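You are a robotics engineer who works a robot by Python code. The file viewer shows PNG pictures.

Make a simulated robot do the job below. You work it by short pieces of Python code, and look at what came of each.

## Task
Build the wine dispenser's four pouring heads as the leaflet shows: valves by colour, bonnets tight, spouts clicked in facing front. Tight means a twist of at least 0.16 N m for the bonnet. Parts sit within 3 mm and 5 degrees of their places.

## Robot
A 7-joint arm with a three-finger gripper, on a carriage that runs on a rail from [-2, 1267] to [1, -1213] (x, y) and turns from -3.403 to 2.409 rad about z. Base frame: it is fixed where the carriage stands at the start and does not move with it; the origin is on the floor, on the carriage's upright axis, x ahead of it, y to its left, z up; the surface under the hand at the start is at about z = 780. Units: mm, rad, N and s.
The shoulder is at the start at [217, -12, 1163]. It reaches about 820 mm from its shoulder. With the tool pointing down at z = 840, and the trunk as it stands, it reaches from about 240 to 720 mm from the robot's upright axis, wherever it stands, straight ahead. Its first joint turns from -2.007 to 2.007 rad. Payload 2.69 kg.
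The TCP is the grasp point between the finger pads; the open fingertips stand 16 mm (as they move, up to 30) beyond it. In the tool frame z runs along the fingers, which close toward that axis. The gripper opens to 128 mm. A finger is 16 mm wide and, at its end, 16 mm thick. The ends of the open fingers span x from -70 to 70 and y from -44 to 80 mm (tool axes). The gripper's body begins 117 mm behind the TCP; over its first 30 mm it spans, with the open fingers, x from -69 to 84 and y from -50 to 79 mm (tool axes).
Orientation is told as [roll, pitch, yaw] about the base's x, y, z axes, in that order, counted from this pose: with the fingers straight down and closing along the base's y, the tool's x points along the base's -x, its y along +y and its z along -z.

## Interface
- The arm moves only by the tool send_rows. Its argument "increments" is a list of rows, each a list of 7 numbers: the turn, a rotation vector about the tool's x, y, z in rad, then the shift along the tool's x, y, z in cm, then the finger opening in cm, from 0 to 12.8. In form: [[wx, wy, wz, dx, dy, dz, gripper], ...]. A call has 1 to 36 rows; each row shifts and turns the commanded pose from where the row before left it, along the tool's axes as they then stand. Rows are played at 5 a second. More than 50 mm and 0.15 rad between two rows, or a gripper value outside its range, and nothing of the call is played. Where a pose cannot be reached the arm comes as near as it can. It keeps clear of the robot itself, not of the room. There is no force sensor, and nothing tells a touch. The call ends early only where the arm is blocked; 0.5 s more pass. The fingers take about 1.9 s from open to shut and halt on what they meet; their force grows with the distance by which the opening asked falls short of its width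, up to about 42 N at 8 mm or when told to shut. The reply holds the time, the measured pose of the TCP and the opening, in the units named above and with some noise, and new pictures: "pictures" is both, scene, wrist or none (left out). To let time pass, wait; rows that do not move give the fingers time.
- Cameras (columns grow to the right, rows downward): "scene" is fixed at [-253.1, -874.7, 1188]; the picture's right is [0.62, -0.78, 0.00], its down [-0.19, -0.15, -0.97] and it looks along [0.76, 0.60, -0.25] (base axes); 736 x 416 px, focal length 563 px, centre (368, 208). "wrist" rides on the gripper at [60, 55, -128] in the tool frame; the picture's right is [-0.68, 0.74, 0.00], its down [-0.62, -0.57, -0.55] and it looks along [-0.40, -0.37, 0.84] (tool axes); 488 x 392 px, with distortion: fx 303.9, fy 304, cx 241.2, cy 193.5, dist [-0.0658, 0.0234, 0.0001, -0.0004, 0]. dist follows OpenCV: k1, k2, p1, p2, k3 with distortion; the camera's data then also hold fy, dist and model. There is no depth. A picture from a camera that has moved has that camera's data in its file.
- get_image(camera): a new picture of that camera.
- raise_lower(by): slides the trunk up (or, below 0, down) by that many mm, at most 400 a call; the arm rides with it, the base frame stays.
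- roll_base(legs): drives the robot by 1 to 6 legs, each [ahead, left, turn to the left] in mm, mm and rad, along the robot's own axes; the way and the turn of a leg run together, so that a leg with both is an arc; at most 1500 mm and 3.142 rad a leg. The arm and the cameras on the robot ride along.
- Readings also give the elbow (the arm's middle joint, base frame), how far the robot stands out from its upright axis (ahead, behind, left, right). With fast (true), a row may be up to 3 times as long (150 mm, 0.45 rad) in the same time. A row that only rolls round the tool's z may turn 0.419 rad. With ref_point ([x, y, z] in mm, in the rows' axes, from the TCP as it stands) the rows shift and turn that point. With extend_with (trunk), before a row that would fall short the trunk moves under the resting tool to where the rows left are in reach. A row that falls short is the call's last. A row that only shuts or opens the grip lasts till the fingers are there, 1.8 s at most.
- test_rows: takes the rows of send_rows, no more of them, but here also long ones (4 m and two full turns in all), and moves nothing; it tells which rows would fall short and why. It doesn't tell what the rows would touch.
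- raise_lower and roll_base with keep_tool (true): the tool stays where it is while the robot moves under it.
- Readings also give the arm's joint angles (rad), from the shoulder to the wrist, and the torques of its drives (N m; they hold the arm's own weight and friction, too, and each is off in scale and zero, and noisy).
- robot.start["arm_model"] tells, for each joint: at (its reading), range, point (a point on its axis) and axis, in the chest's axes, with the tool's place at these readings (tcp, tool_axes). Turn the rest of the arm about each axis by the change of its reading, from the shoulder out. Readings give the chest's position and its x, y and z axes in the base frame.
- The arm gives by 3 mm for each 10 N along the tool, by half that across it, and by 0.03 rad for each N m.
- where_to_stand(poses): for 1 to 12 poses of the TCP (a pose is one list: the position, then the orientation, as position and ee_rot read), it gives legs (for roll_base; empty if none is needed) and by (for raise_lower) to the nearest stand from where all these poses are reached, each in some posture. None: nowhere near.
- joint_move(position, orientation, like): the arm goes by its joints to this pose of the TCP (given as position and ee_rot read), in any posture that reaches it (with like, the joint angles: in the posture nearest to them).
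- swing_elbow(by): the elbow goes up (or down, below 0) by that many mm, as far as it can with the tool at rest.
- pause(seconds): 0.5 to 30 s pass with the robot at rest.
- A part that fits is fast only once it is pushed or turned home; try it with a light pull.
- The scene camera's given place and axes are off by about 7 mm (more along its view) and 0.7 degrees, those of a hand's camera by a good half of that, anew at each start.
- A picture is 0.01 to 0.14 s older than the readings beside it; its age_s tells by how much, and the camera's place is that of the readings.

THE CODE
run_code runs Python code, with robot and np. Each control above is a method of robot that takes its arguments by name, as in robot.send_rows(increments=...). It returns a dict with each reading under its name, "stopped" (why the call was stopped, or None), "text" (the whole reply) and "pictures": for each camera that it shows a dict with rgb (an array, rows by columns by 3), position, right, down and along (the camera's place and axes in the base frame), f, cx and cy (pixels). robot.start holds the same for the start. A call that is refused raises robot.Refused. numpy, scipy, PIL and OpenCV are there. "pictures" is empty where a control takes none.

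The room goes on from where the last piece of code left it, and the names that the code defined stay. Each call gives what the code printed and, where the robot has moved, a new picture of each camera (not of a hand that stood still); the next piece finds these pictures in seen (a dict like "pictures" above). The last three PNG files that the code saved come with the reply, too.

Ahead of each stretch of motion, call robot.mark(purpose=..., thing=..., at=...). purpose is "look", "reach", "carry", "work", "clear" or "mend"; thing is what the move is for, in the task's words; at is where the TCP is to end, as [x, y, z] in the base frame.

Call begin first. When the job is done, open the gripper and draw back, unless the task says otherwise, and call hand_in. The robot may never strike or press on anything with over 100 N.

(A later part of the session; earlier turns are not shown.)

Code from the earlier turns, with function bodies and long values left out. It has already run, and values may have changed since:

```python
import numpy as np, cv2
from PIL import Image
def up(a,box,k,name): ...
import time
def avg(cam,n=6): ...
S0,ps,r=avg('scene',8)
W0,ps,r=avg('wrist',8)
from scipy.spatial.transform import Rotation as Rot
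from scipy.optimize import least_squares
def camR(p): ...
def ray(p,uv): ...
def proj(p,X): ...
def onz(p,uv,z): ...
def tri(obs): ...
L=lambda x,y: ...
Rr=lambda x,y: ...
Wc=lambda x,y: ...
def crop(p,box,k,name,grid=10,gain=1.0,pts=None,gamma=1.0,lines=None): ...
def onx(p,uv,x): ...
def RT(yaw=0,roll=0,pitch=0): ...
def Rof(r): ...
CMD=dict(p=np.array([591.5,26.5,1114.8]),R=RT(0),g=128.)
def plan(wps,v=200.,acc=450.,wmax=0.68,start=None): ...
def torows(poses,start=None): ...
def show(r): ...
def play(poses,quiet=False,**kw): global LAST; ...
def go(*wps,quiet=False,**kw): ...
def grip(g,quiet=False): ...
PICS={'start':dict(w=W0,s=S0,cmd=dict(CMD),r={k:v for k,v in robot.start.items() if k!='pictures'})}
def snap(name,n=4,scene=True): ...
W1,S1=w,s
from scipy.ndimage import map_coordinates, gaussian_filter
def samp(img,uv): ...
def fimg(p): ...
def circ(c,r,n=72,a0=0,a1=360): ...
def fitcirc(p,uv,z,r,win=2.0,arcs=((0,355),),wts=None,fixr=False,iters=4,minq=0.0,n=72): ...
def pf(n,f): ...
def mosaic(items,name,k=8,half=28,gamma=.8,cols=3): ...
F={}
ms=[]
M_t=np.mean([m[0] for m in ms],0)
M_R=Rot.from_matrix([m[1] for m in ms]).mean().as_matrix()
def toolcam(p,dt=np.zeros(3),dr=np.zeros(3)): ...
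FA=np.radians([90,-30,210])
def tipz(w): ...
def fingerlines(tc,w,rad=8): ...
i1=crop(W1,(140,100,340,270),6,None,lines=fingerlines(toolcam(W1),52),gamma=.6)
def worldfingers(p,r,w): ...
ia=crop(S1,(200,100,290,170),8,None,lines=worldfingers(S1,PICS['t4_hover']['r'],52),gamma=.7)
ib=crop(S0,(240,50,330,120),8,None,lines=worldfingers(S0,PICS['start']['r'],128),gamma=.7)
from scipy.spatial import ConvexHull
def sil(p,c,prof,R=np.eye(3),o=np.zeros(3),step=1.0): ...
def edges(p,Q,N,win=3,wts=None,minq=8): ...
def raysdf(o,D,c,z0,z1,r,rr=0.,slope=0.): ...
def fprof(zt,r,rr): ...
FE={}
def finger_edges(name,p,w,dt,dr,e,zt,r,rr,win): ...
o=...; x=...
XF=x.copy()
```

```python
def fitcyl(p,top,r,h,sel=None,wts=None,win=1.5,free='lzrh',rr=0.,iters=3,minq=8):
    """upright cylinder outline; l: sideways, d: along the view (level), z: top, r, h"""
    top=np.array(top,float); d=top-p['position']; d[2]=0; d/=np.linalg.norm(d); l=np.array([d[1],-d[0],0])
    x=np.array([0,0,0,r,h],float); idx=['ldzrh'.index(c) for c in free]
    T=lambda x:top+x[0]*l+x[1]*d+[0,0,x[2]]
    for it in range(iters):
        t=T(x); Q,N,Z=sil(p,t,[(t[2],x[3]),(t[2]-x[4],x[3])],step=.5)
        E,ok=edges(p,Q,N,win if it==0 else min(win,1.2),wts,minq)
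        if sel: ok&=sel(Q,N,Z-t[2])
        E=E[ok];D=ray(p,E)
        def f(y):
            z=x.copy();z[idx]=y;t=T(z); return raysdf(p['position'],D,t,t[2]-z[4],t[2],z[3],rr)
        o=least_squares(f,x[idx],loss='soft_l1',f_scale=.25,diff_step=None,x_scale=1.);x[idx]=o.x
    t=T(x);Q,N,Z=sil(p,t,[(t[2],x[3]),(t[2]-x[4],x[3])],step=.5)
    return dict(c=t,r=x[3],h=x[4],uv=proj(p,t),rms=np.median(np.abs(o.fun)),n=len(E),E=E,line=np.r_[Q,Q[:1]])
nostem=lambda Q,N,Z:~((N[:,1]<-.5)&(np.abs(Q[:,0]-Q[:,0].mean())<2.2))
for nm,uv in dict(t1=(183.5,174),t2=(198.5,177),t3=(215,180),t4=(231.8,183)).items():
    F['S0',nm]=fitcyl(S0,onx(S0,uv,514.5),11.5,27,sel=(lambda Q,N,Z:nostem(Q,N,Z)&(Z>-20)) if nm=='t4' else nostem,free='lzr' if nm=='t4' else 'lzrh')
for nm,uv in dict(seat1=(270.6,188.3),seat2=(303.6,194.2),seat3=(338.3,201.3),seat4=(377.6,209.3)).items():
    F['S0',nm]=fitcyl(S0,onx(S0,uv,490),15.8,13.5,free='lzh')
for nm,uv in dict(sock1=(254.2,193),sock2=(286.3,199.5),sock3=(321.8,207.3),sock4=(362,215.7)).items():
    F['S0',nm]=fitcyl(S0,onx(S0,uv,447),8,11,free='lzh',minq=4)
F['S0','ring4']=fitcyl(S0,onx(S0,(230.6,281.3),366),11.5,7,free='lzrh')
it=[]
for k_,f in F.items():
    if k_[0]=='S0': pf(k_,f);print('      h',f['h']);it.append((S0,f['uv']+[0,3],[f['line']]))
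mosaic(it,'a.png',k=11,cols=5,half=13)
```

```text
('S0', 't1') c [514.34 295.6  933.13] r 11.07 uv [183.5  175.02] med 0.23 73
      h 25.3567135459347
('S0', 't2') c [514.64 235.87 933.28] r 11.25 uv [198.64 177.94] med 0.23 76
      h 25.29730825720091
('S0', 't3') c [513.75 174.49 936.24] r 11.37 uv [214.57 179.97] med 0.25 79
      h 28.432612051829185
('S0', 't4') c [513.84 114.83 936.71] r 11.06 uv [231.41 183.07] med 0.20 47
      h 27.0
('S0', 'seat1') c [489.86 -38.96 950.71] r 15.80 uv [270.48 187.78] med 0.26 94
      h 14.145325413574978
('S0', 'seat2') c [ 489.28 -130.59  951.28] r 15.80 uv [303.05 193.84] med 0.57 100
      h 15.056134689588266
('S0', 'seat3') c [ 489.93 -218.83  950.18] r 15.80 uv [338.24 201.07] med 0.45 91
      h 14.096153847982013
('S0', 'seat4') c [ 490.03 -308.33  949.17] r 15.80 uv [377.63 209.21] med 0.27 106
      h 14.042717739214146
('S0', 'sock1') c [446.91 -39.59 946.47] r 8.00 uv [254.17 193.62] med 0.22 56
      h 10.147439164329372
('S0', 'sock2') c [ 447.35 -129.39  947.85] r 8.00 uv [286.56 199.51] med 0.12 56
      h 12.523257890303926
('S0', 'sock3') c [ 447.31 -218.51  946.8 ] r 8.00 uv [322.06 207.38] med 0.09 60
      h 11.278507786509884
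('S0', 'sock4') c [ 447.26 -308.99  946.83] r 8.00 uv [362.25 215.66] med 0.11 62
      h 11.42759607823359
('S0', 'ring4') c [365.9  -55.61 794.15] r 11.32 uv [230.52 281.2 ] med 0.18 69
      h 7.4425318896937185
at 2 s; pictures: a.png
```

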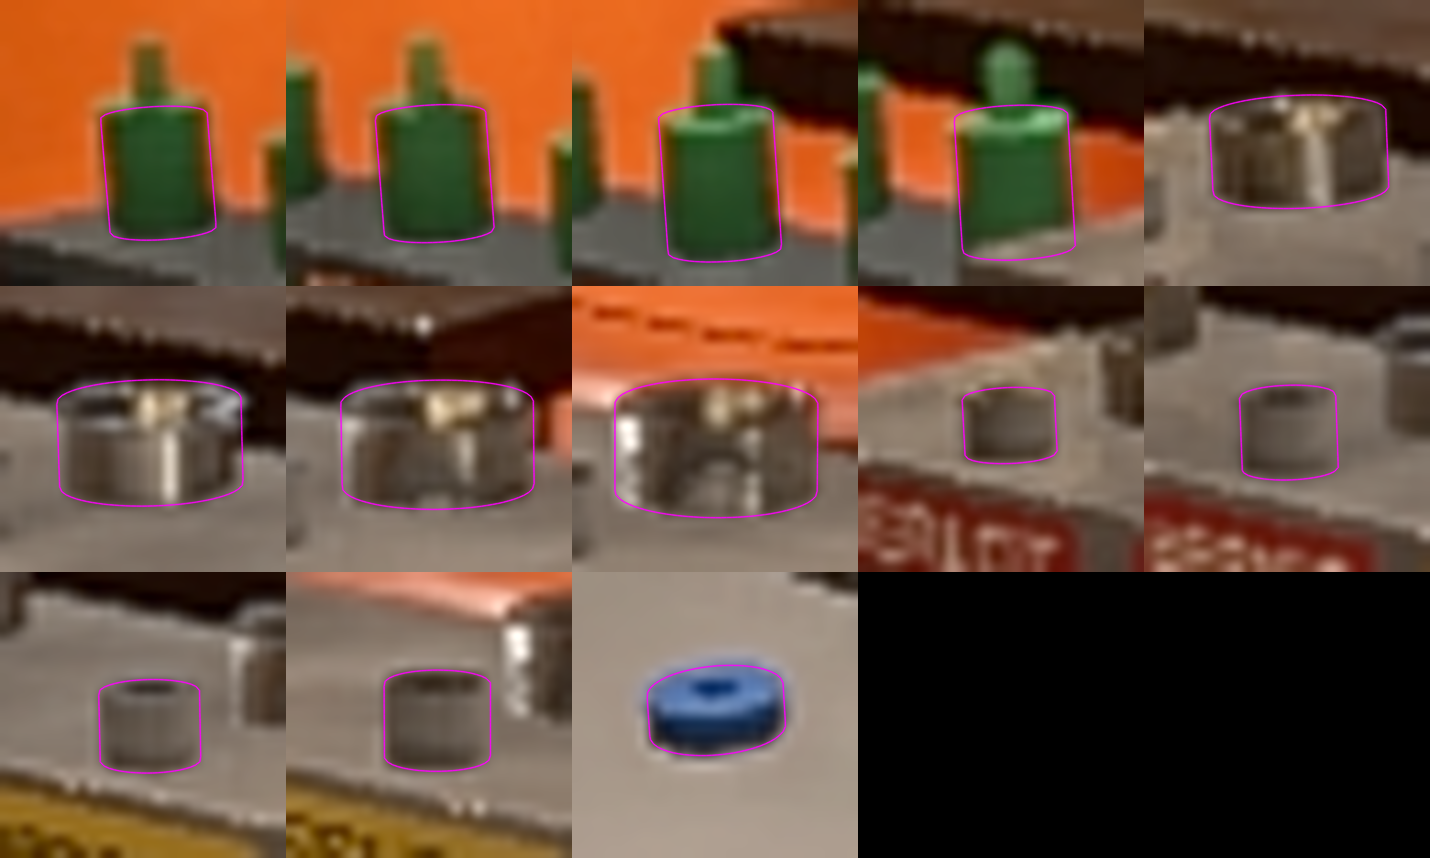

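```python
def scene_tips(name):
    d=PICS[name];p=d['s'];r=d['r'];w=r['gripper_width'];R=Rof(r);out={}
    for i in (1,2):
        c=np.array([*( (w/2+8.2)*np.array([np.cos(FA[i]),np.sin(FA[i])])),tipz(w)])@R.T+r['position']+[0,0,8]
        f=fitcyl(p,c+[0,0,25],7.5,25,sel=lambda Q,N,Z:(N[:,1]>-.3)&((i==2)|(name=='start')|(N[:,0]>-.3)),free='lz' if (i==1 and name!='start') else 'lzr')
        out[i]=(proj(p,f['c']-[0,0,25]),f)
    return out
ST={n:scene_tips(n) for n in ('start','t4_hover')}
it=[]
for n in ST:
    for i,(uv,f) in ST[n].items(): print(n,i,uv,f['r']);it.append((PICS[n]['s'],uv-[0,4],[f['line']]))
mosaic(it,'a.png',k=11,cols=4,half=13)
OBS=[] # (picture name or 'S', point, uv, sigma)
nmW={'W0':'start','W1':'t4_hover'}
for (a,b),f in F.items():
    if a=='S0':
        uv=f['uv'].copy()
        if b in('t1','t2'): uv=proj(S0,f['c']+[0,0,3])
        OBS.append(('S',b,uv,.3))
    else: OBS.append((nmW[a],b,f['uv'],1.0 if (a=='W0' and b.startswith('seat')) or b in('hole2','ring4') else .25))
OBS+=[('S','screw',np.array((230.5,262.3)),.4),('t4_hover','screw',np.array((110.5,84.3)),.6),('S','peg',np.array((194,255.7)),.4),('t4_hover','peg',np.array((138,5.3)),.5)]
FTIP={'W0':128,'W1':52}
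def mkcam(p,t,R):
    q={k:v for k,v in p.items()}; q.update(position=t,right=R[:,0],down=R[:,1],along=R[:,2]);return q
def wcam(p,m,n=np.zeros(6)):
    """corrected wrist camera; also returns the tool pose that the picture's camera data imply"""
    Rt=camR(p)@M_R.T; pt=p['position']-Rt@M_t
    Rt=Rot.from_rotvec(n[3:]/1000).as_matrix()@Rt; pt=pt+n[:3]
    q=mkcam(p,pt+Rt@(M_t+m[:3]),Rt@Rot.from_rotvec(m[3:6]/1000).as_matrix()@M_R); q['tcp']=pt;q['Rt']=Rt
    return q
def scam(p,s): return mkcam(p,S0['position']+s[:3],Rot.from_rotvec(s[3:]/1000).as_matrix()@camR(S0))
CAL=dict(m=np.r_[XF[:6]],s=np.zeros(6),fing=np.array([8.2,7.9,2.,16,30]),pts={},noise={})
def bundle(prior,verbose=True,sn=(.4,1.2)):
    names=sorted({o[1] for o in OBS}); pics=sorted({o[0] for o in OBS if o[0]!='S'})
    P0=[]
    for n in names:
        if n in CAL['pts']: P0.append(CAL['pts'][n]);continue
        ob=[(scam(S0,CAL['s']) if a=='S' else wcam(PICS[a]['w'],CAL['m']),uv) for a,b,uv,_ in OBS if b==n]
        P0.append(tri(ob)[0] if len(ob)>1 else (onx(ob[0][0],ob[0][1],490) if ob[0][0].get('dist') is None else onz(ob[0][0],ob[0][1],930)))
    x0=np.r_[CAL['m'],CAL['s'],CAL['fing'],np.concatenate([CAL['noise'].get(n,np.zeros(6)) for n in pics]),np.ravel(P0)]
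    def unp(x):
        k=17+6*len(pics)
        return x[:6],x[6:12],x[12:17],dict(zip(pics,x[17:k].reshape(-1,6))),dict(zip(names,x[k:].reshape(-1,3)))
    cache={}
    def res(x,parts=False):
        m,s,fg,nz,pts=unp(x); cams={n:wcam(PICS[n]['w'],m,nz[n]) for n in pics}; cams['S']=scam(S0,s)
        a=[(proj(cams[c],pts[b])-uv)/sg for c,b,uv,sg in OBS]
        key=(tuple(m),tuple(fg))
        if key not in cache:
            o=[]
            for nm,zt in (('W0',fg[3]),('W1',fg[4])):
                p,w,Es=FE[nm];tc=toolcam(p,m[:3],m[3:]/1000)
                for an,E in zip(FA,Es): o.append(raysdf(tc['position'],ray(tc,E[::3]),(w/2+fg[0])*np.array([np.cos(an),np.sin(an)]),zt-60,zt,fg[1],fg[2])/.25)
            cache[key]=np.concatenate(o)
        t=[]
        for n,zt in (('start',fg[3]),('t4_hover',fg[4])):
            w=PICS[n]['cmd']['g']
            for i,(uv,f) in ST[n].items():
                c=cams[n]['Rt']@np.array([*((w/2+fg[0])*np.array([np.cos(FA[i]),np.sin(FA[i])])),zt])+cams[n]['tcp']
                t.append((proj(cams['S'],c)-uv)/.3)
        pr=np.r_[m[:3]/2.5,m[3:]/6,s[:3]/5,s[3:]/9,(fg[3]-16)/.7,(fg[4]-30)/.7,(fg[2]-2)/2,np.concatenate([nz[n]/np.repeat(sn,3) for n in pics])]
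        q=np.array(prior(pts),float)
        if parts: return a,t,q
        return np.r_[np.ravel(a),cache[key],np.ravel(t),pr,q]
    o=least_squares(res,x0,loss='soft_l1',f_scale=2,x_scale=1.,max_nfev=30)
    m,s,fg,nz,pts=unp(o.x); CAL.update(m=m,s=s,fing=fg,pts=pts,noise=nz)
    sd=unp(np.sqrt(np.diag(np.linalg.inv(o.jac.T@o.jac+1e-9*np.eye(len(x0))))))
    print('mount',m,'+-',sd[0]);print('scene',s,'+-',sd[1]);print('fing',fg)
    a,t,q=res(o.x,True)
    if verbose:
        for n in pics: print(' noise',n,nz[n])
        for n in names: print(' ',n,pts[n],'+-',sd[4][n])
    print('big',[(c,b,(r*sg).round(2)) for (c,b,uv,sg),r in zip(OBS,a) if np.abs(r).max()>2]);print('tips',(np.ravel(t)*.3).round(2),'prior',q.round(1))
def prior(P):
    o=[]
    def row(ns,sz=.1,sl=.2):
        ns=[n for n in ns if n in P]
        for i in range(1,len(ns)): o.append((P[ns[i]][2]-P[ns[0]][2])/sz)
        for i in range(1,len(ns)-1): o.extend((P[ns[i+1]][:2]-2*P[ns[i]][:2]+P[ns[i-1]][:2])/sl)
    row(['seat%d'%i for i in (1,2,3,4)],sl=.05);row(['sock%d'%i for i in (1,2,3,4)],sl=.05);row(['t%d'%i for i in (1,2,3,4)],sl=1.)
    row(['hole%d'%i for i in (1,2,3,4)],sl=.05)
    for i in (1,2,3,4):
        if 'hole%d'%i in P: o.extend((P['hole%d'%i][:2]-P['seat%d'%i][:2])/.05)
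    d=P['seat4']-P['seat1'];o.extend((P['sock4'][:2]-P['sock1'][:2]-d[:2])/.05);o.append((P['seat1']-P['sock1'])[:2]@d[:2]/270/.05)
    o.append((P['ring4'][2]-787.3)/3)
    return o
t0=time.time();bundle(prior);print(time.time()-t0)
```

```text
start 1 [271.76 107.25] 7.532833717645677
start 2 [314.99 102.61] 7.361561075745753
t4_hover 1 [223.46 157.87] 7.5
t4_hover 2 [245.21 154.1 ] 7.400374463744035
mount [ 0.25  0.92 -0.85 -9.06  4.38 -8.42] +- [0.37 0.51 1.14 3.2  2.3  1.1 ]
scene [-0.    0.84 -0.51 -0.53  1.09  0.35] +- [4.25 3.66 4.12 3.68 4.11 2.7 ]
fing [ 7.73  7.74  2.07 15.09 28.67]
 noise start [ 1.56  0.67  0.37  0.26 -0.82  0.45]
 noise t4_hover [-0.18 -0.19  1.66 -0.52 -0.47 -0.4 ]
  hole1 [487.15 -37.63 930.04] +- [1.63 2.04 3.15]
  hole2 [ 491.28 -124.56  930.05] +- [0.73 1.24 3.15]
  peg [405.57 118.44 796.05] +- [0.89 0.94 2.2 ]
  ring4 [367.9  -50.38 791.09] +- [1.35 1.75 1.83]
  screw [432.89  32.43 792.38] +- [0.99 1.21 2.01]
  seat1 [487.08 -37.64 947.22] +- [1.63 2.03 1.52]
  seat2 [ 491.29 -124.55  947.21] +- [0.72 1.24 1.52]
  seat3 [ 495.52 -211.43  947.22] +- [1.94 1.86 1.53]
  seat4 [ 499.78 -298.28  947.21] +- [3.52 3.15 1.53]
  sock1 [452.03 -34.2  940.82] +- [4.21 4.33 1.77]
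  sock2 [ 461.57 -116.14  941.  ] +- [4.1  3.71 1.77]
  sock3 [ 471.11 -197.83  939.42] +- [6.18 5.13 2.35]
  sock4 [ 480.65 -279.48  938.24] +- [9.04 7.52 4.14]
  t1 [490.29 259.77 937.3 ] +- [12.99 19.19  2.16]
  t2 [512.98 234.89 937.31] +- [0.6  0.69 2.17]
  t3 [513.2  177.13 937.28] +- [0.58 0.5  2.16]
  t4 [513.33 119.16 937.27] +- [0.59 0.77 2.16]
big [('start', 'seat1', array([-6.55, -1.56])), ('start', 'hole1', array([-3.67, -3.01])), ('start', 'sock1', array([6.14, 0.5 ])), ('start', 'sock2', array([17.39,  1.45])), ('t4_hover', 'seat1', array([-4.61, -0.42])), ('t4_hover', 'seat2', array([0.13, 1.48])), ('t4_hover', 'sock1', array([ 8.7 , -0.59])), ('S', 't1', array([0.45, 2.  ])), ('S', 't2', array([ 0.05, -1.09])), ('S', 't3', array([-0.51, -1.37])), ('S', 't4', array([-0.99, -1.29])), ('S', 'seat1', array([-0.91,  1.  ])), ('S', 'seat2', array([-0.92,  0.61])), ('S', 'seat4', array([-0.58, -1.76])), ('S', 'sock1', array([0.85, 1.14])), ('S', 'sock2', array([1.27, 0.31])), ('S', 'sock3', array([ 1.22, -1.17])), ('S', 'sock4', array([-0.54, -2.73]))]
tips [1.2  1.9  0.46 3.05 0.88 1.36 0.29 1.79] prior [ -0.1  -0.   -0.2   0.5   0.5   0.6   0.7   1.9 -14.  -25.7   0.3   4.9  -0.2   0.6   0.1  -0.2  -0.3 -22.5 -32.9  -0.1  -0.2   0.1   1.2   0.3  -0.1  -0.3
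 318.5 307.1  99.4   1.3]
6.307924032211304
at 2 s; pictures: a.png
```

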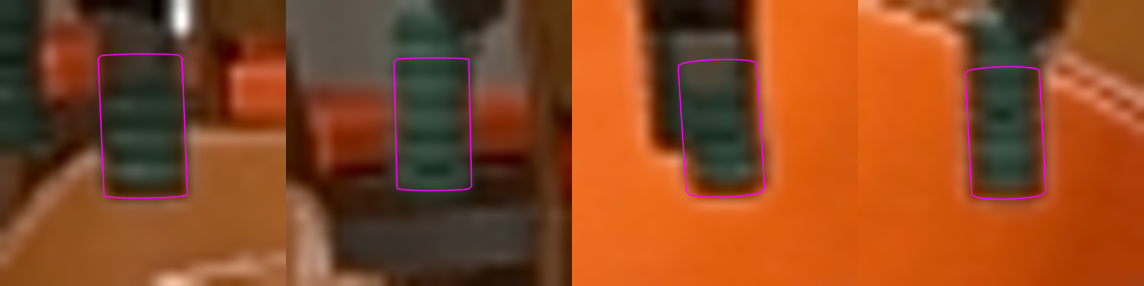

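```python
_ls=least_squares
def GN(f,x0,loss=None,f_scale=1.,iters=12,h=1e-2,**kw):
    x=np.array(x0,float)
    for it in range(iters):
        r=f(x);J=np.array([(f(x+h*e)-r)/h for e in np.eye(len(x))]).T
        w=np.ones_like(r) if (loss is None or (it<2 and kw.get('warm'))) else (1+(r/f_scale)**2)**-.25
        Jw=J*w[:,None];dx=-np.linalg.solve(Jw.T@Jw+1e-4*np.eye(len(x)),Jw.T@(r*w));x=x+dx
        if np.abs(dx).max()<.01 and it>2: break
    class O: pass
    o=O();o.x=x;o.fun=f(x);o.jac=Jw;return o
least_squares=lambda f,x0,**kw: GN(f,x0,warm=len(x0)>12,**{k:v for k,v in kw.items() if k in('loss','f_scale')})
CAL=dict(m=np.r_[XF[:6]],s=np.array([0,0,-7.,0,0,0]),fing=np.array([8.2,7.9,2.,16,30]),pts={b:f['c']-[0,0,5] for (a,b),f in F.items()},noise={})
t0=time.time();bundle(prior);print(time.time()-t0)
```

```text
mount [ 0.98  1.83 -0.74 -5.51  1.29 -7.83] +- [0.31 0.37 0.87 2.31 1.88 0.9 ]
scene [ 4.12  0.95  4.5  -3.17 12.46  1.08] +- [3.19 2.83 2.88 1.7  3.   2.06]
fing [ 8.12  7.81  2.98 16.17 29.97]
 noise start [ 0.24 -0.11 -0.11  0.31 -0.82 -0.14]
 noise t4_hover [-0.26  0.11  0.08 -0.31  0.12 -0.23]
  hole1 [490.02 -38.43 929.08] +- [0.46 0.61 1.14]
  hole2 [ 490.26 -128.19  929.08] +- [0.53 0.79 1.14]
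  peg [404.72 117.37 789.91] +- [0.81 0.76 1.29]
  ring4 [365.69 -53.22 787.37] +- [1.06 1.29 1.16]
  screw [431.81  30.25 786.87] +- [0.87 0.94 1.24]
  seat1 [490.02 -38.43 942.99] +- [0.46 0.61 0.78]
  seat2 [ 490.26 -128.19  942.98] +- [0.53 0.79 0.78]
  seat3 [ 490.5  -217.95  943.  ] +- [0.66 1.03 0.78]
  seat4 [ 490.74 -307.72  942.98] +- [0.82 1.29 0.79]
  sock1 [446.98 -38.56 941.  ] +- [0.49 0.6  0.8 ]
  sock2 [ 447.22 -128.33  941.03] +- [0.56 0.77 0.81]
  sock3 [ 447.46 -218.09  940.99] +- [0.69 1.   0.81]
  sock4 [ 447.7  -307.85  940.99] +- [0.85 1.27 0.81]
  t1 [514.24 296.88 927.74] +- [0.93 1.18 0.83]
  t2 [514.43 236.92 927.74] +- [0.47 0.57 0.84]
  t3 [514.49 176.87 927.74] +- [0.45 0.44 0.84]
  t4 [514.63 116.75 927.75] +- [0.45 0.46 0.83]
big [('S', 'sock1', array([-0.11, -0.69]))]
tips [ 0.01 -0.23 -0.2   0.39  0.2  -0.07 -0.1   0.1 ] prior [-0.1  0.1 -0.1 -0.  -0.  -0.  -0.   0.3 -0.1 -0.1 -0.   0.1  0.   0.1  0.  -0.1  0.1 -0.1 -0.1  0.1 -0.1  0.   0.   0.   0.  -0.   0.  -0.1 -0.3  0. ]
1.6903316974639893
at 2 s; pictures: none, as the robot has not moved
```

```python
def W(name): return wcam(PICS[name]['w'],CAL['m'],CAL['noise'].get(name,np.zeros(6)))
def S(name): return scam(PICS[name]['s'],CAL['s'])
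def camerr(name):
    c=wcam(PICS[name]['w'],CAL['m']);d=PICS[name]
    print(name,'cam-implied tcp - cmd',c['tcp']-d['cmd']['p'],'rot',(Rot.from_matrix(c['Rt']@d['cmd']['R'].T).as_rotvec()*1000).round(1))
camerr('start');camerr('t4_hover')
robot.mark(purpose='reach',thing='first green tube',at=[514.6,116.8,945])
go(dict(p=[514.6,116.8,985],g=40,r=20),dict(p=[514.6,116.8,945],v=90))
snap('t4_at');camerr('t4_at')
w=W('t4_at')
f=fitcirc(w,proj(w,CAL['pts']['t4']),927.7,11.8,wts=[-.5,1,-.5]);pf('t4',f)
crop(w,(0,0,488,392),3,'a.png',grid=20,lines=[f['line']]+[proj(w,circ(CAL['pts'][n],11.8)) for n in('t3',)]+[proj(w,circ(CAL['pts'][n],16)) for n in('seat1',)]);
```

```text
start cam-implied tcp - cmd [-0.55 -0.65  0.37] rot [-1.3 -0.1  0.6]
t4_hover cam-implied tcp - cmd [-0.95 -0.45  0.63] rot [-0.7  0.1 -0.6]
t 3.1 pos [513.5, 116.8, 943.4] err [-1.1  0.  -1.6] roterr(mrad) [-2.  2. -3.] w 40.1 stop None 
   q [-0.075, -0.267, 0.527, 2.122, -0.148, 0.572, 0.199] tau [-0.27, -0.5, -14.91, -3.03, 0.13, -0.1, 0.09] chestz 1182.5
t4_at cam-implied tcp - cmd [-2.5  -0.81 -0.43] rot [-1.4 -0.  -1.9]
t4 c [513.62 116.34 927.7 ] r 11.77 uv [238.16 177.54] med 0.08 70
at 3 s; pictures: scene, wrist, a.png
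```

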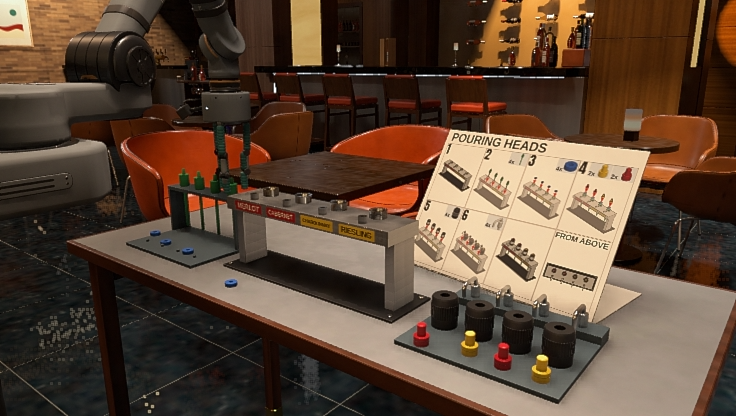

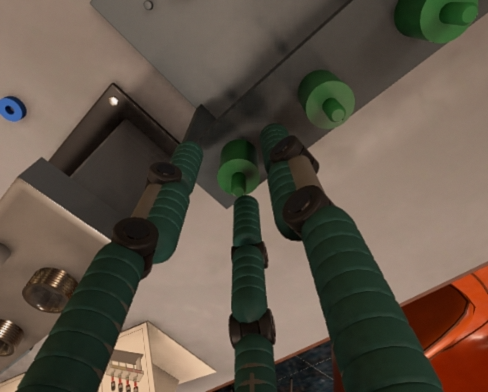

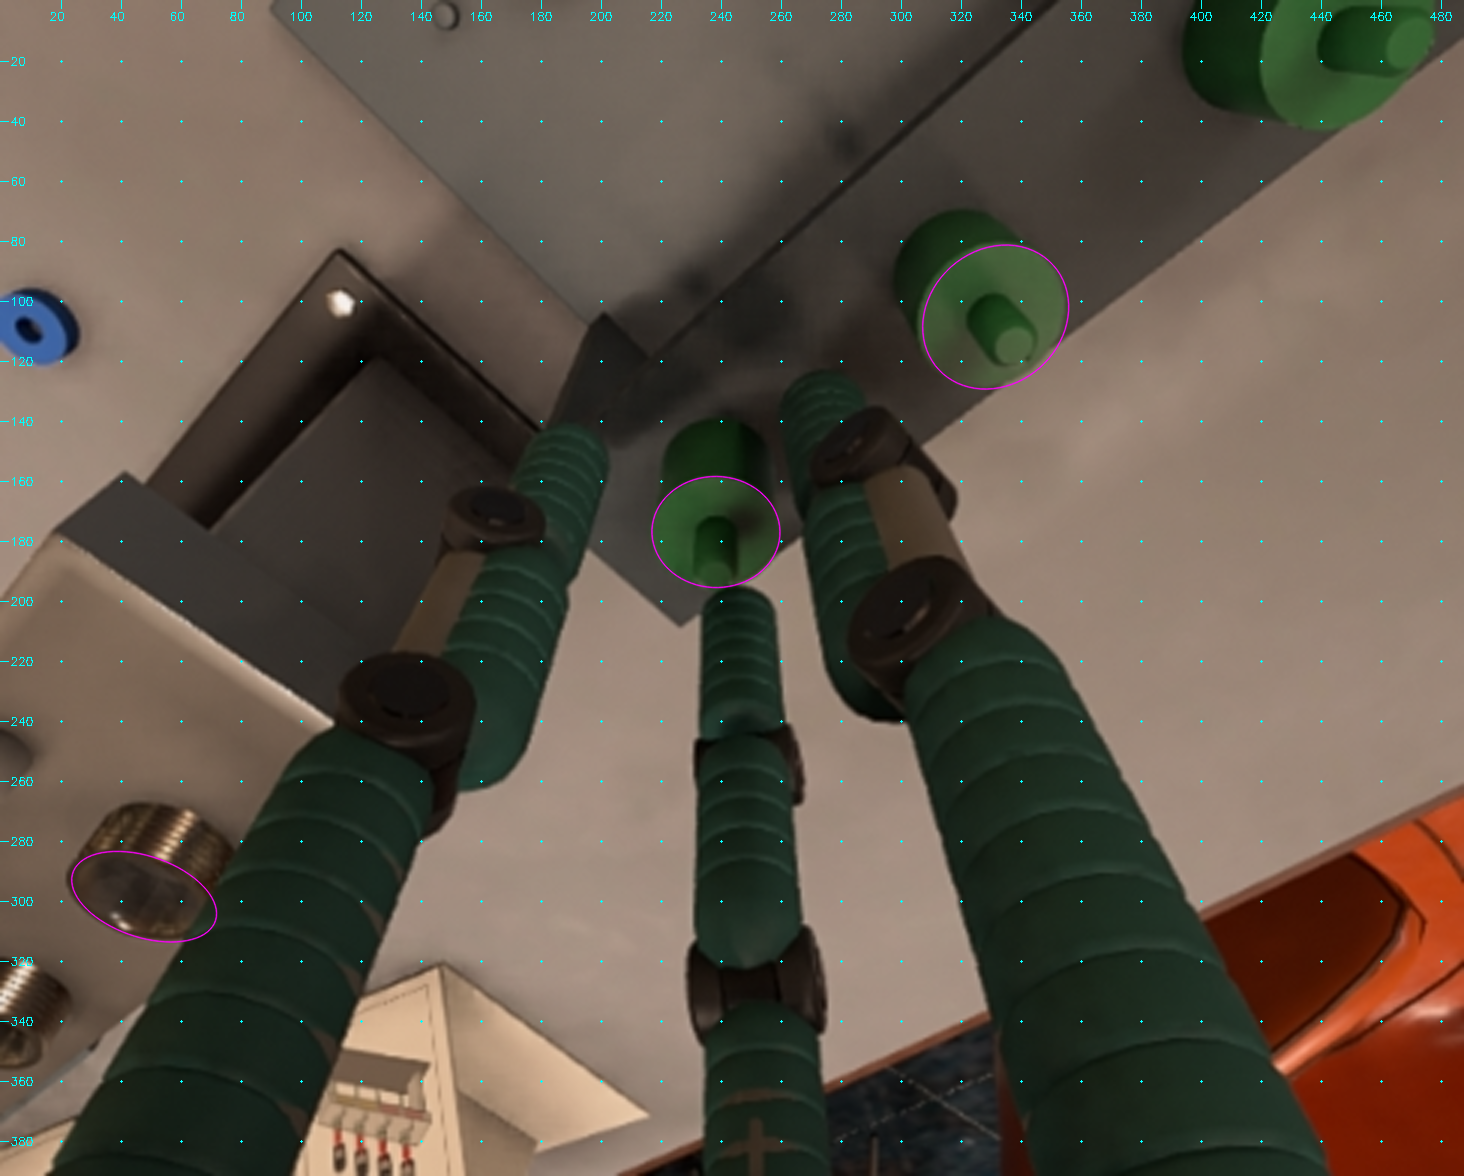

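```python
def addobs(pic,name,r,wts=None,sg=.25,z=None,win=3,**kw):
    w=W(pic);X=CAL['pts'][name]; f=fitcirc(w,proj(w,X),X[2] if z is None else z,r,wts=wts,win=win,**kw)
    OBS[:]=[o for o in OBS if not(o[0]==pic and o[1]==name)]; OBS.append((pic,name,f['uv'],sg));pf(pic+' '+name,f);return (w,f['uv'],[f['line']])
G=[-.5,1,-.5]
it=[addobs('t4_at',n,11.8,G) for n in('t4','t3','t2')]
OBS+=[('t4_at','screw',np.array((113.2,100.3)),.6),('t4_at','peg',np.array((148.2,4.8)),.5)]
SN=(.6,1.2)
bundle(prior,sn=SN)
for n in PICS: print(n,W(n)['tcp']-PICS[n]['cmd']['p'])
w=W('t4_at');print('tube in tool',w['Rt'].T@(CAL['pts']['t4']-w['tcp']))
```

```text
t4_at t4 c [513.59 116.36 927.75] r 11.77 uv [238.16 177.54] med 0.08 70
t4_at t3 c [513.63 176.52 927.74] r 11.89 uv [329.78 105.31] med 0.06 70
t4_at t2 c [513.62 237.08 927.74] r 11.97 uv [448.3   12.04] med 0.07 42
mount [ 0.79  1.96 -0.8  -4.71  2.51 -7.58] +- [0.31 0.36 0.84 2.19 1.84 0.88]
scene [ 4.16  0.01  4.93 -2.82 13.18  1.65] +- [3.21 2.96 2.86 1.68 3.01 2.06]
fing [ 8.12  7.8   3.03 16.18 29.99]
 noise start [ 0.08 -0.23 -0.07  0.25 -0.45 -0.24]
 noise t4_at [ 0.53  0.14 -0.26 -0.28  0.22  0.02]
 noise t4_hover [-0.72  0.09  0.25 -0.09 -0.09 -0.05]
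  hole1 [489.53 -38.74 929.16] +- [0.47 0.66 1.15]
  hole2 [ 489.74 -128.59  929.17] +- [0.54 0.85 1.15]
  peg [404.24 117.11 790.1 ] +- [0.7  0.64 1.28]
  ring4 [364.99 -53.59 787.6 ] +- [1.02 1.3  1.16]
  screw [431.08  30.1  787.  ] +- [0.73 0.83 1.21]
  seat1 [489.53 -38.74 943.14] +- [0.47 0.66 0.8 ]
  seat2 [ 489.74 -128.59  943.14] +- [0.53 0.85 0.81]
  seat3 [ 489.95 -218.44  943.15] +- [0.66 1.09 0.81]
  seat4 [ 490.16 -308.29  943.13] +- [0.82 1.36 0.81]
  sock1 [446.46 -38.85 941.17] +- [0.5  0.65 0.83]
  sock2 [ 446.67 -128.71  941.21] +- [0.56 0.83 0.83]
  sock3 [ 446.89 -218.56  941.16] +- [0.68 1.07 0.83]
  sock4 [ 447.1  -308.41  941.16] +- [0.84 1.34 0.83]
  t1 [513.79 297.07 927.91] +- [0.93 1.16 0.8 ]
  t2 [513.94 236.95 927.92] +- [0.47 0.56 0.8 ]
  t3 [513.97 176.71 927.9 ] +- [0.46 0.43 0.8 ]
  t4 [514.02 116.65 927.91] +- [0.45 0.45 0.8 ]
big [('S', 'sock1', array([-0.12, -0.69]))]
tips [ 0.04 -0.2  -0.17  0.41  0.17 -0.06 -0.13  0.08] prior [-0.   0.1 -0.1 -0.  -0.  -0.  -0.   0.3 -0.1 -0.1 -0.   0.1  0.   0.1  0.1 -0.1  0.  -0.1 -0.1  0.   0.2  0.   0.   0.   0.  -0.   0.  -0.1 -0.3  0.1]
start [-0.47 -0.88  0.3 ]
t4_hover [-1.67 -0.37  0.88]
t4_at [-1.98 -0.67 -0.69]
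tube in tool [-1.4   0.54 16.4 ]
at 3 s; pictures: none, as the robot has not moved
```

```python
dd=np.array([-1.3,-.6,0]);CMD['p']=CMD['p']+dd
for d in PICS.values(): d['cmd']['p']=d['cmd']['p']+dd
print(CMD['p'])
wps=[dict(p=[514.5,116.7,1075],v=150,r=25),dict(p=[505,60,1112],r=40),dict(p=[490.2,-308.3,1108])]
print(robot.test_rows(increments=torows(plan(wps)))['text'])
play([(CMD['p']+[1.2,.5,0],CMD['R'],16.)]*3)
snap('t4_grip')
w=W('t4_grip');crop(w,(140,100,340,270),6,'a.png',gamma=.7);
```

```text
[513.3 116.2 945. ]
every row is in reach
t 3.7 pos [514.9, 118.0, 944.6] err [ 0.4  1.3 -0.4] roterr(mrad) [-2.  1. -3.] w 23.9 stop None 
   q [-0.075, -0.265, 0.532, 2.112, -0.152, 0.581, 0.197] tau [0.0, -0.49, -14.63, -3.19, 0.09, -0.11, 0.08] chestz 1182.5
at 4 s; pictures: scene, wrist, a.png
```

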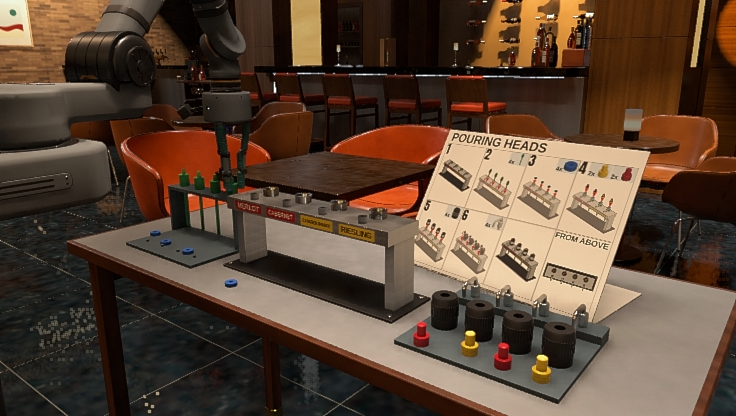

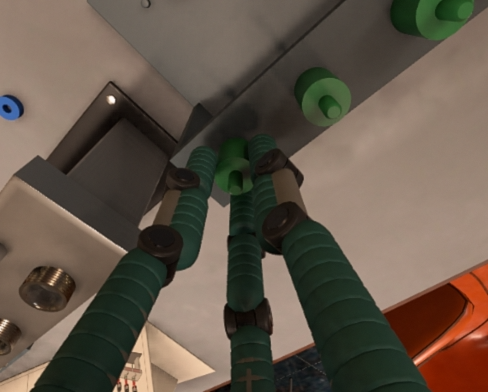

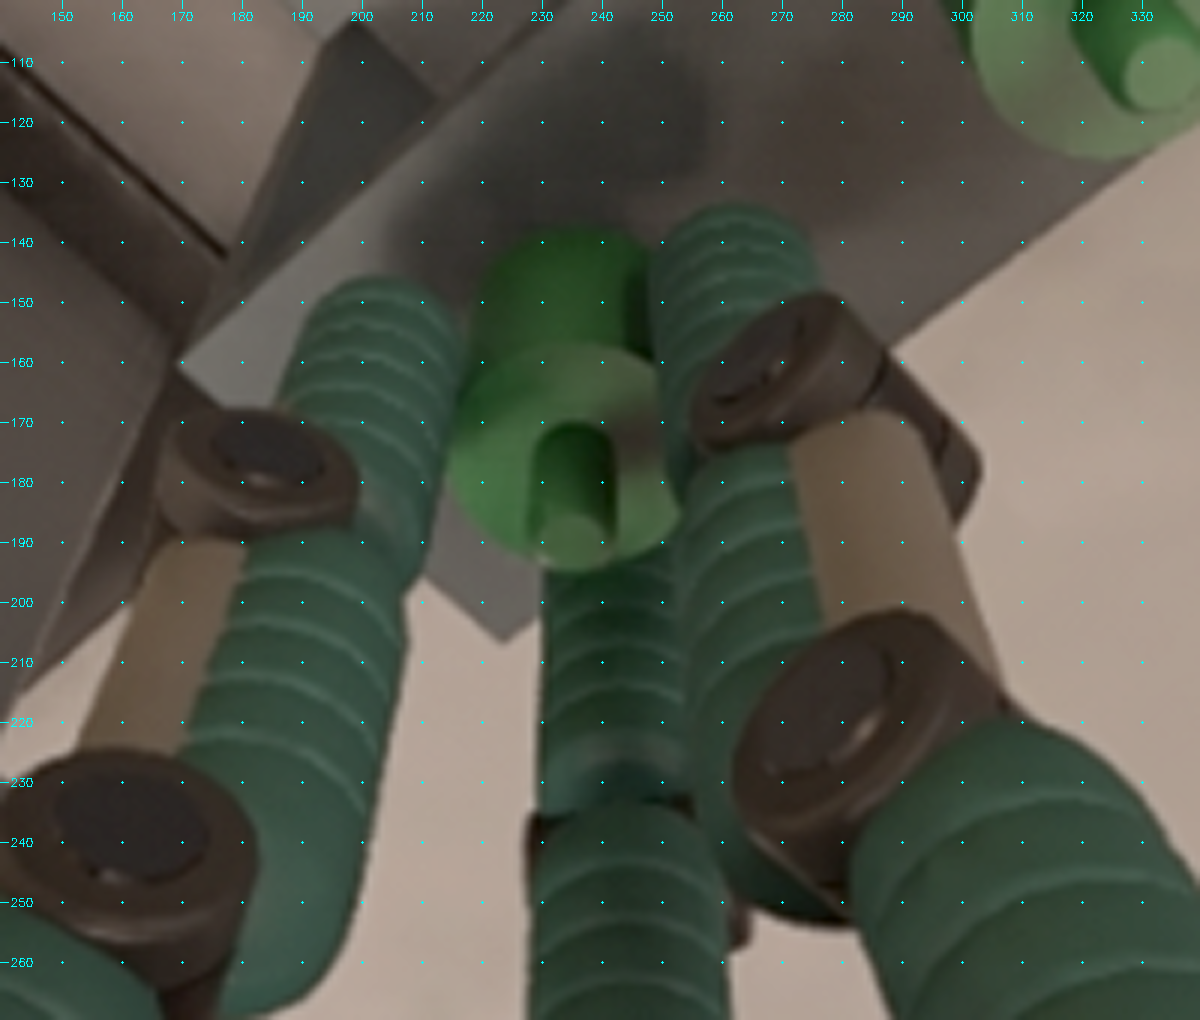

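```python
robot.mark(purpose='carry',thing='first green tube to the Riesling seat',at=[490.2,-308.3,975])
go(dict(p=[514.5,116.7,1085],v=150,r=28),dict(p=[505,60,1112],r=40),dict(p=[490.2,-308.3,1108],v=230))
snap('s4_hover');camerr('s4_hover')
w=W('s4_hover');s=S('s4_hover')
crop(w,(160,40,320,200),7,'a.png',gamma=.8,lines=[proj(w,circ(CAL['pts']['seat4'],16))])
crop(s,(330,80,430,230),7,'b.png',gamma=.8);
```

```text
t 7.5 pos [491.3, -307.2, 1107.9] err [ 1.1  1.1 -0.1] roterr(mrad) [-1. -4. -3.] w 23.1 stop None 
   q [0.663, -0.061, 0.391, 1.532, -0.414, 1.443, -1.016] tau [-0.56, -0.48, -15.36, -4.85, -0.07, -0.08, 0.09] chestz 1182.5
s4_hover cam-implied tcp - cmd [0.5  0.26 0.25] rot [ 0.7 -1.6 -0.3]
at 8 s; pictures: scene, wrist, a.png, b.png
```

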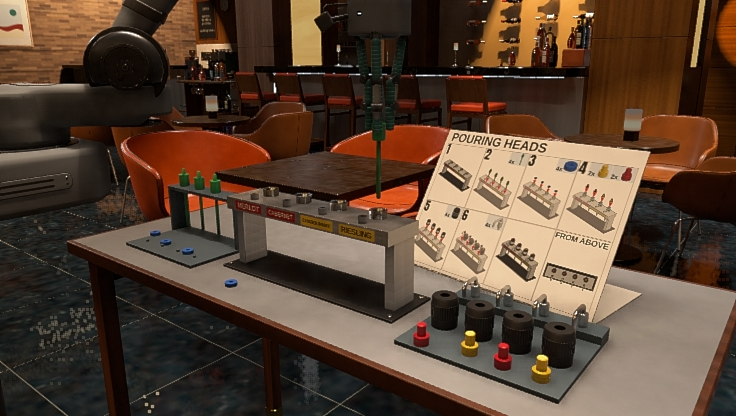

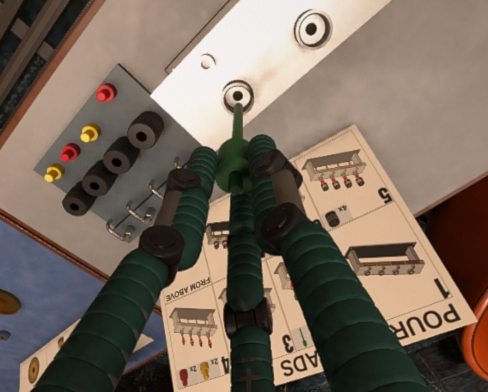

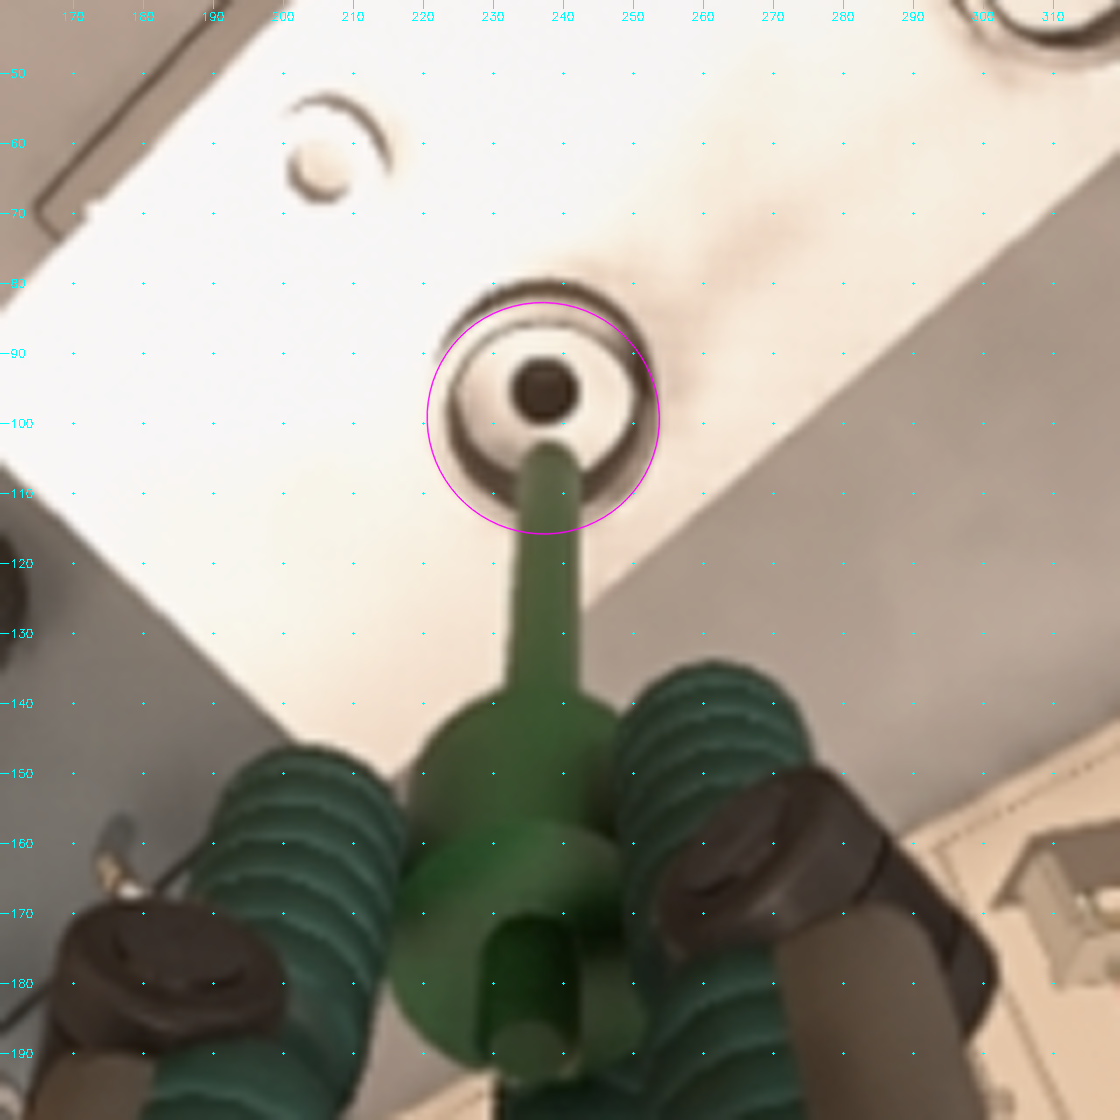

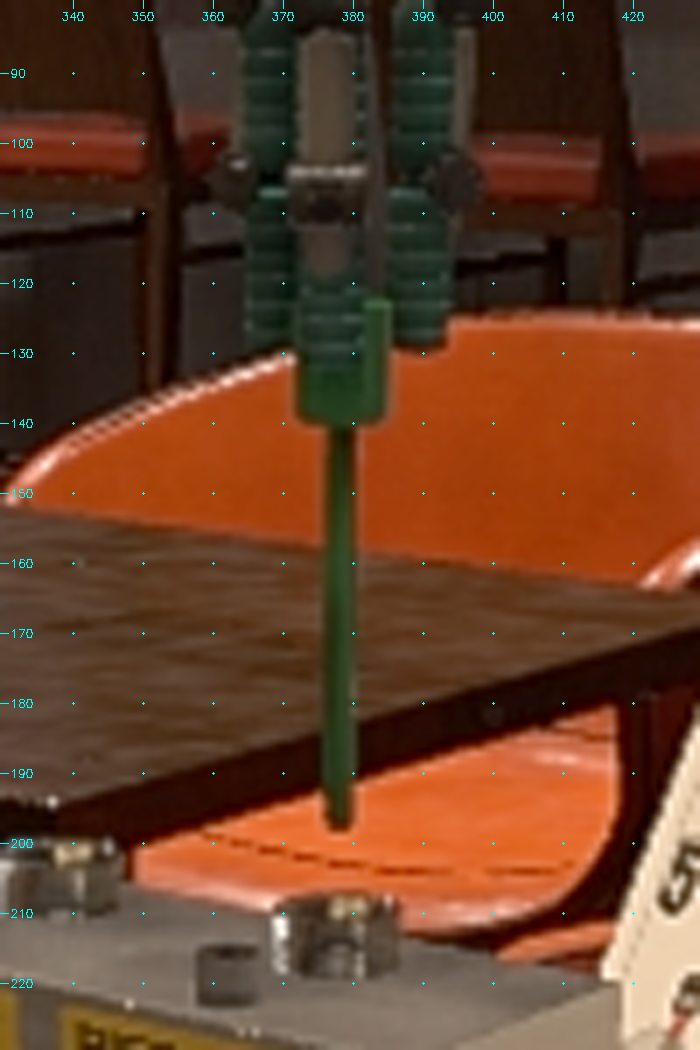

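```python
K=[-1,-1,-1]
for i in (3,4): CAL['pts']['hole%d'%i]=CAL['pts']['seat%d'%i]*[1,1,0]+[0,0,929.2]
it=[addobs('s4_hover',n,4.9,K,sg=.15) for n in('hole4','hole3')]
bundle(prior,sn=SN)
def fit_tube(name,tip0=None,verbose=True):
    w=W(name);s=S(name)
    x=np.r_[w['tcp']+w['Rt']@[0,0,145] if tip0 is None else tip0,0,0,4.,4.]
    def fr(x): return Rot.from_rotvec([x[3]/1000,x[4]/1000,0]).as_matrix(),x[:3]
    for win in (3,1.5,1.2):
        R,o=fr(x);Es=[]
        for p,r in((w,x[5]),(s,x[6])):
            Q,N,Z=sil(p,(0,0),[(0,r),(95,r)],R,o,step=.5)
            E,ok=edges(p,Q,N,win if p is w else min(win,1.8),wts=[-1,0,-.3] if p is w else None,minq=8)
            ok&=Z<(62 if p is w else 90)
            if p is s: ok&=(N[:,1]>.3)|(np.abs(N[:,0])>.9)
            Es.append(E[ok])
        def f(x):
            R,o=fr(x)
            return np.concatenate([raysdf(R.T@(p['position']-o),ray(p,E)@R,(0,0),0,120,r,.5)/sg for p,E,r,sg in((w,Es[0],x[5],.2),(s,Es[1],x[6],.4))])
        ob=GN(f,x,loss='s');x=ob.x
    R,o=fr(x);head=o+R[:,2]*114
    print('tip',x[:3],'tilt',x[3:5],'r',x[5:],'head',head,'tip in tool',w['Rt'].T@(o-w['tcp']),'head in tool',w['Rt'].T@(head-w['tcp']))
    a=crop(w,(205,70,275,150),8,None,pts=Es[0][::2],gamma=.8);c=proj(s,o)
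    b=crop(s,(c[0]-25,c[1]-60,c[0]+25,c[1]+20),8,None,pts=Es[1][::2],gamma=.8)
    Image.fromarray(np.hstack([a,b[:a.shape[0]]])).save('a.png')
    return o,head
tip,head=fit_tube('s4_hover');print('hole - tip',CAL['pts']['hole4']-tip,'hole - head',CAL['pts']['hole4']-head)
```

```text
s4_hover hole4 c [ 489.95 -307.97  929.2 ] r 4.95 uv [237.33  95.43] med 0.05 71
s4_hover hole3 c [ 489.76 -217.53  929.2 ] r 5.03 uv [310.69  28.71] med 0.04 71
mount [ 0.75  2.14 -0.39 -3.41  2.41 -7.23] +- [0.3  0.32 0.77 1.95 1.8  0.81]
scene [ 4.2   0.93  5.2  -3.29 12.98  1.38] +- [3.11 1.95 2.81 1.61 2.99 1.94]
fing [ 8.1   7.8   2.7  16.19 29.96]
 noise s4_hover [ 0.18 -0.23 -0.25 -0.18 -0.13 -0.12]
 noise start [-0.07 -0.06 -0.03  0.34 -0.38 -0.42]
 noise t4_at [ 0.53  0.15 -0.09 -0.23  0.25 -0.02]
 noise t4_hover [-0.75  0.13  0.28 -0.13 -0.05  0.01]
  hole1 [489.48 -38.42 930.  ] +- [0.42 0.48 0.95]
  hole2 [ 489.63 -128.32  930.  ] +- [0.42 0.5  0.95]
  hole3 [ 489.77 -218.23  930.  ] +- [0.47 0.59 0.95]
  hole4 [ 489.92 -308.15  930.  ] +- [0.55 0.7  0.95]
  peg [404.33 117.01 790.27] +- [0.66 0.62 1.23]
  ring4 [364.99 -53.53 787.84] +- [0.96 1.17 1.1 ]
  screw [431.09  30.08 787.23] +- [0.69 0.77 1.15]
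  seat1 [489.48 -38.42 943.39] +- [0.42 0.47 0.78]
  seat2 [ 489.63 -128.33  943.39] +- [0.42 0.5  0.78]
  seat3 [ 489.77 -218.23  943.4 ] +- [0.47 0.59 0.78]
  seat4 [ 489.92 -308.15  943.38] +- [0.55 0.7  0.78]
  sock1 [446.45 -38.51 941.46] +- [0.44 0.48 0.8 ]
  sock2 [ 446.6  -128.43  941.49] +- [0.45 0.5  0.8 ]
  sock3 [ 446.75 -218.33  941.44] +- [0.49 0.59 0.8 ]
  sock4 [ 446.9  -308.24  941.45] +- [0.57 0.7  0.8 ]
  t1 [513.67 296.78 927.97] +- [0.92 1.13 0.8 ]
  t2 [513.86 236.77 927.98] +- [0.46 0.54 0.8 ]
  t3 [513.9  176.68 927.96] +- [0.44 0.43 0.8 ]
  t4 [513.96 116.71 927.97] +- [0.43 0.44 0.8 ]
big [('S', 'sock1', array([-0.17, -0.77]))]
tips [ 0.03 -0.18 -0.17  0.44  0.19 -0.06 -0.12  0.09] prior [-0.   0.1 -0.1 -0.  -0.1 -0.  -0.1  0.3 -0.1 -0.1 -0.   0.1  0.   0.1  0.1 -0.1  0.1 -0.2 -0.1  0.   0.1  0.   0.   0.1  0.  -0.   0.  -0.1  0.   0.1 -0.
  0.  -0.   0.   0.  -0.   0.  -0.1 -0.4  0.2]
tip [ 490.91 -307.64  964.84] tilt [ 4.47 -2.56] r [3.77 3.87] head [ 490.62 -308.15 1078.84] tip in tool [  0.22   0.55 143.17] head in tool [ 0.31  0.1  29.17]
hole - tip [ -0.99  -0.51 -34.84] hole - head [  -0.69    0.   -148.83]
at 8 s; pictures: a.png
```

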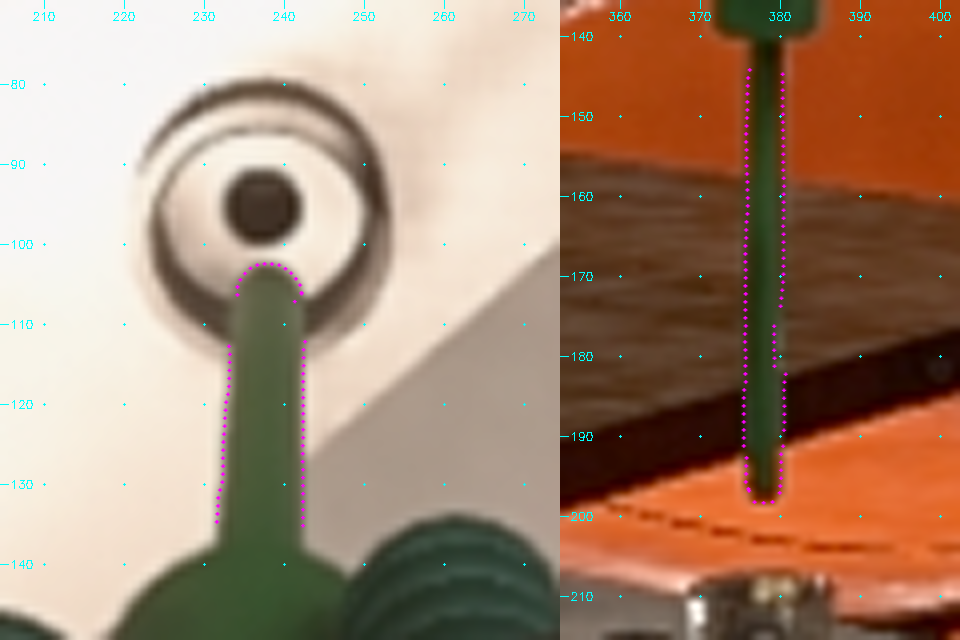

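```python
p0=CMD['p']+[-.9,-.4,0]
go(dict(p=[p0[0],p0[1],1088],v=80,r=5),dict(p=[p0[0],p0[1],1067],v=35))
snap('s4_in');camerr('s4_in')
w=W('s4_in');s=S('s4_in')
a=crop(w,(200,80,280,170),8,None,gamma=.8);b=crop(s,(340,140,420,230),8,None,gamma=.8)
Image.fromarray(np.hstack([a,b])).save('a.png')
```

```text
t 8.9 pos [489.9, -308.6, 1068.3] err [0.6 0.1 1.3] roterr(mrad) [-1. -2. -1.] w 23.1 stop None 
   q [0.658, -0.051, 0.431, 1.648, -0.346, 1.25, -0.951] tau [-0.24, -0.34, -15.85, -4.62, 0.1, -0.08, 0.11] chestz 1182.5
s4_in cam-implied tcp - cmd [ 0.86 -0.84 -1.12] rot [ 0.6 -0.4 -1.6]
at 9 s; pictures: scene, wrist, a.png
```

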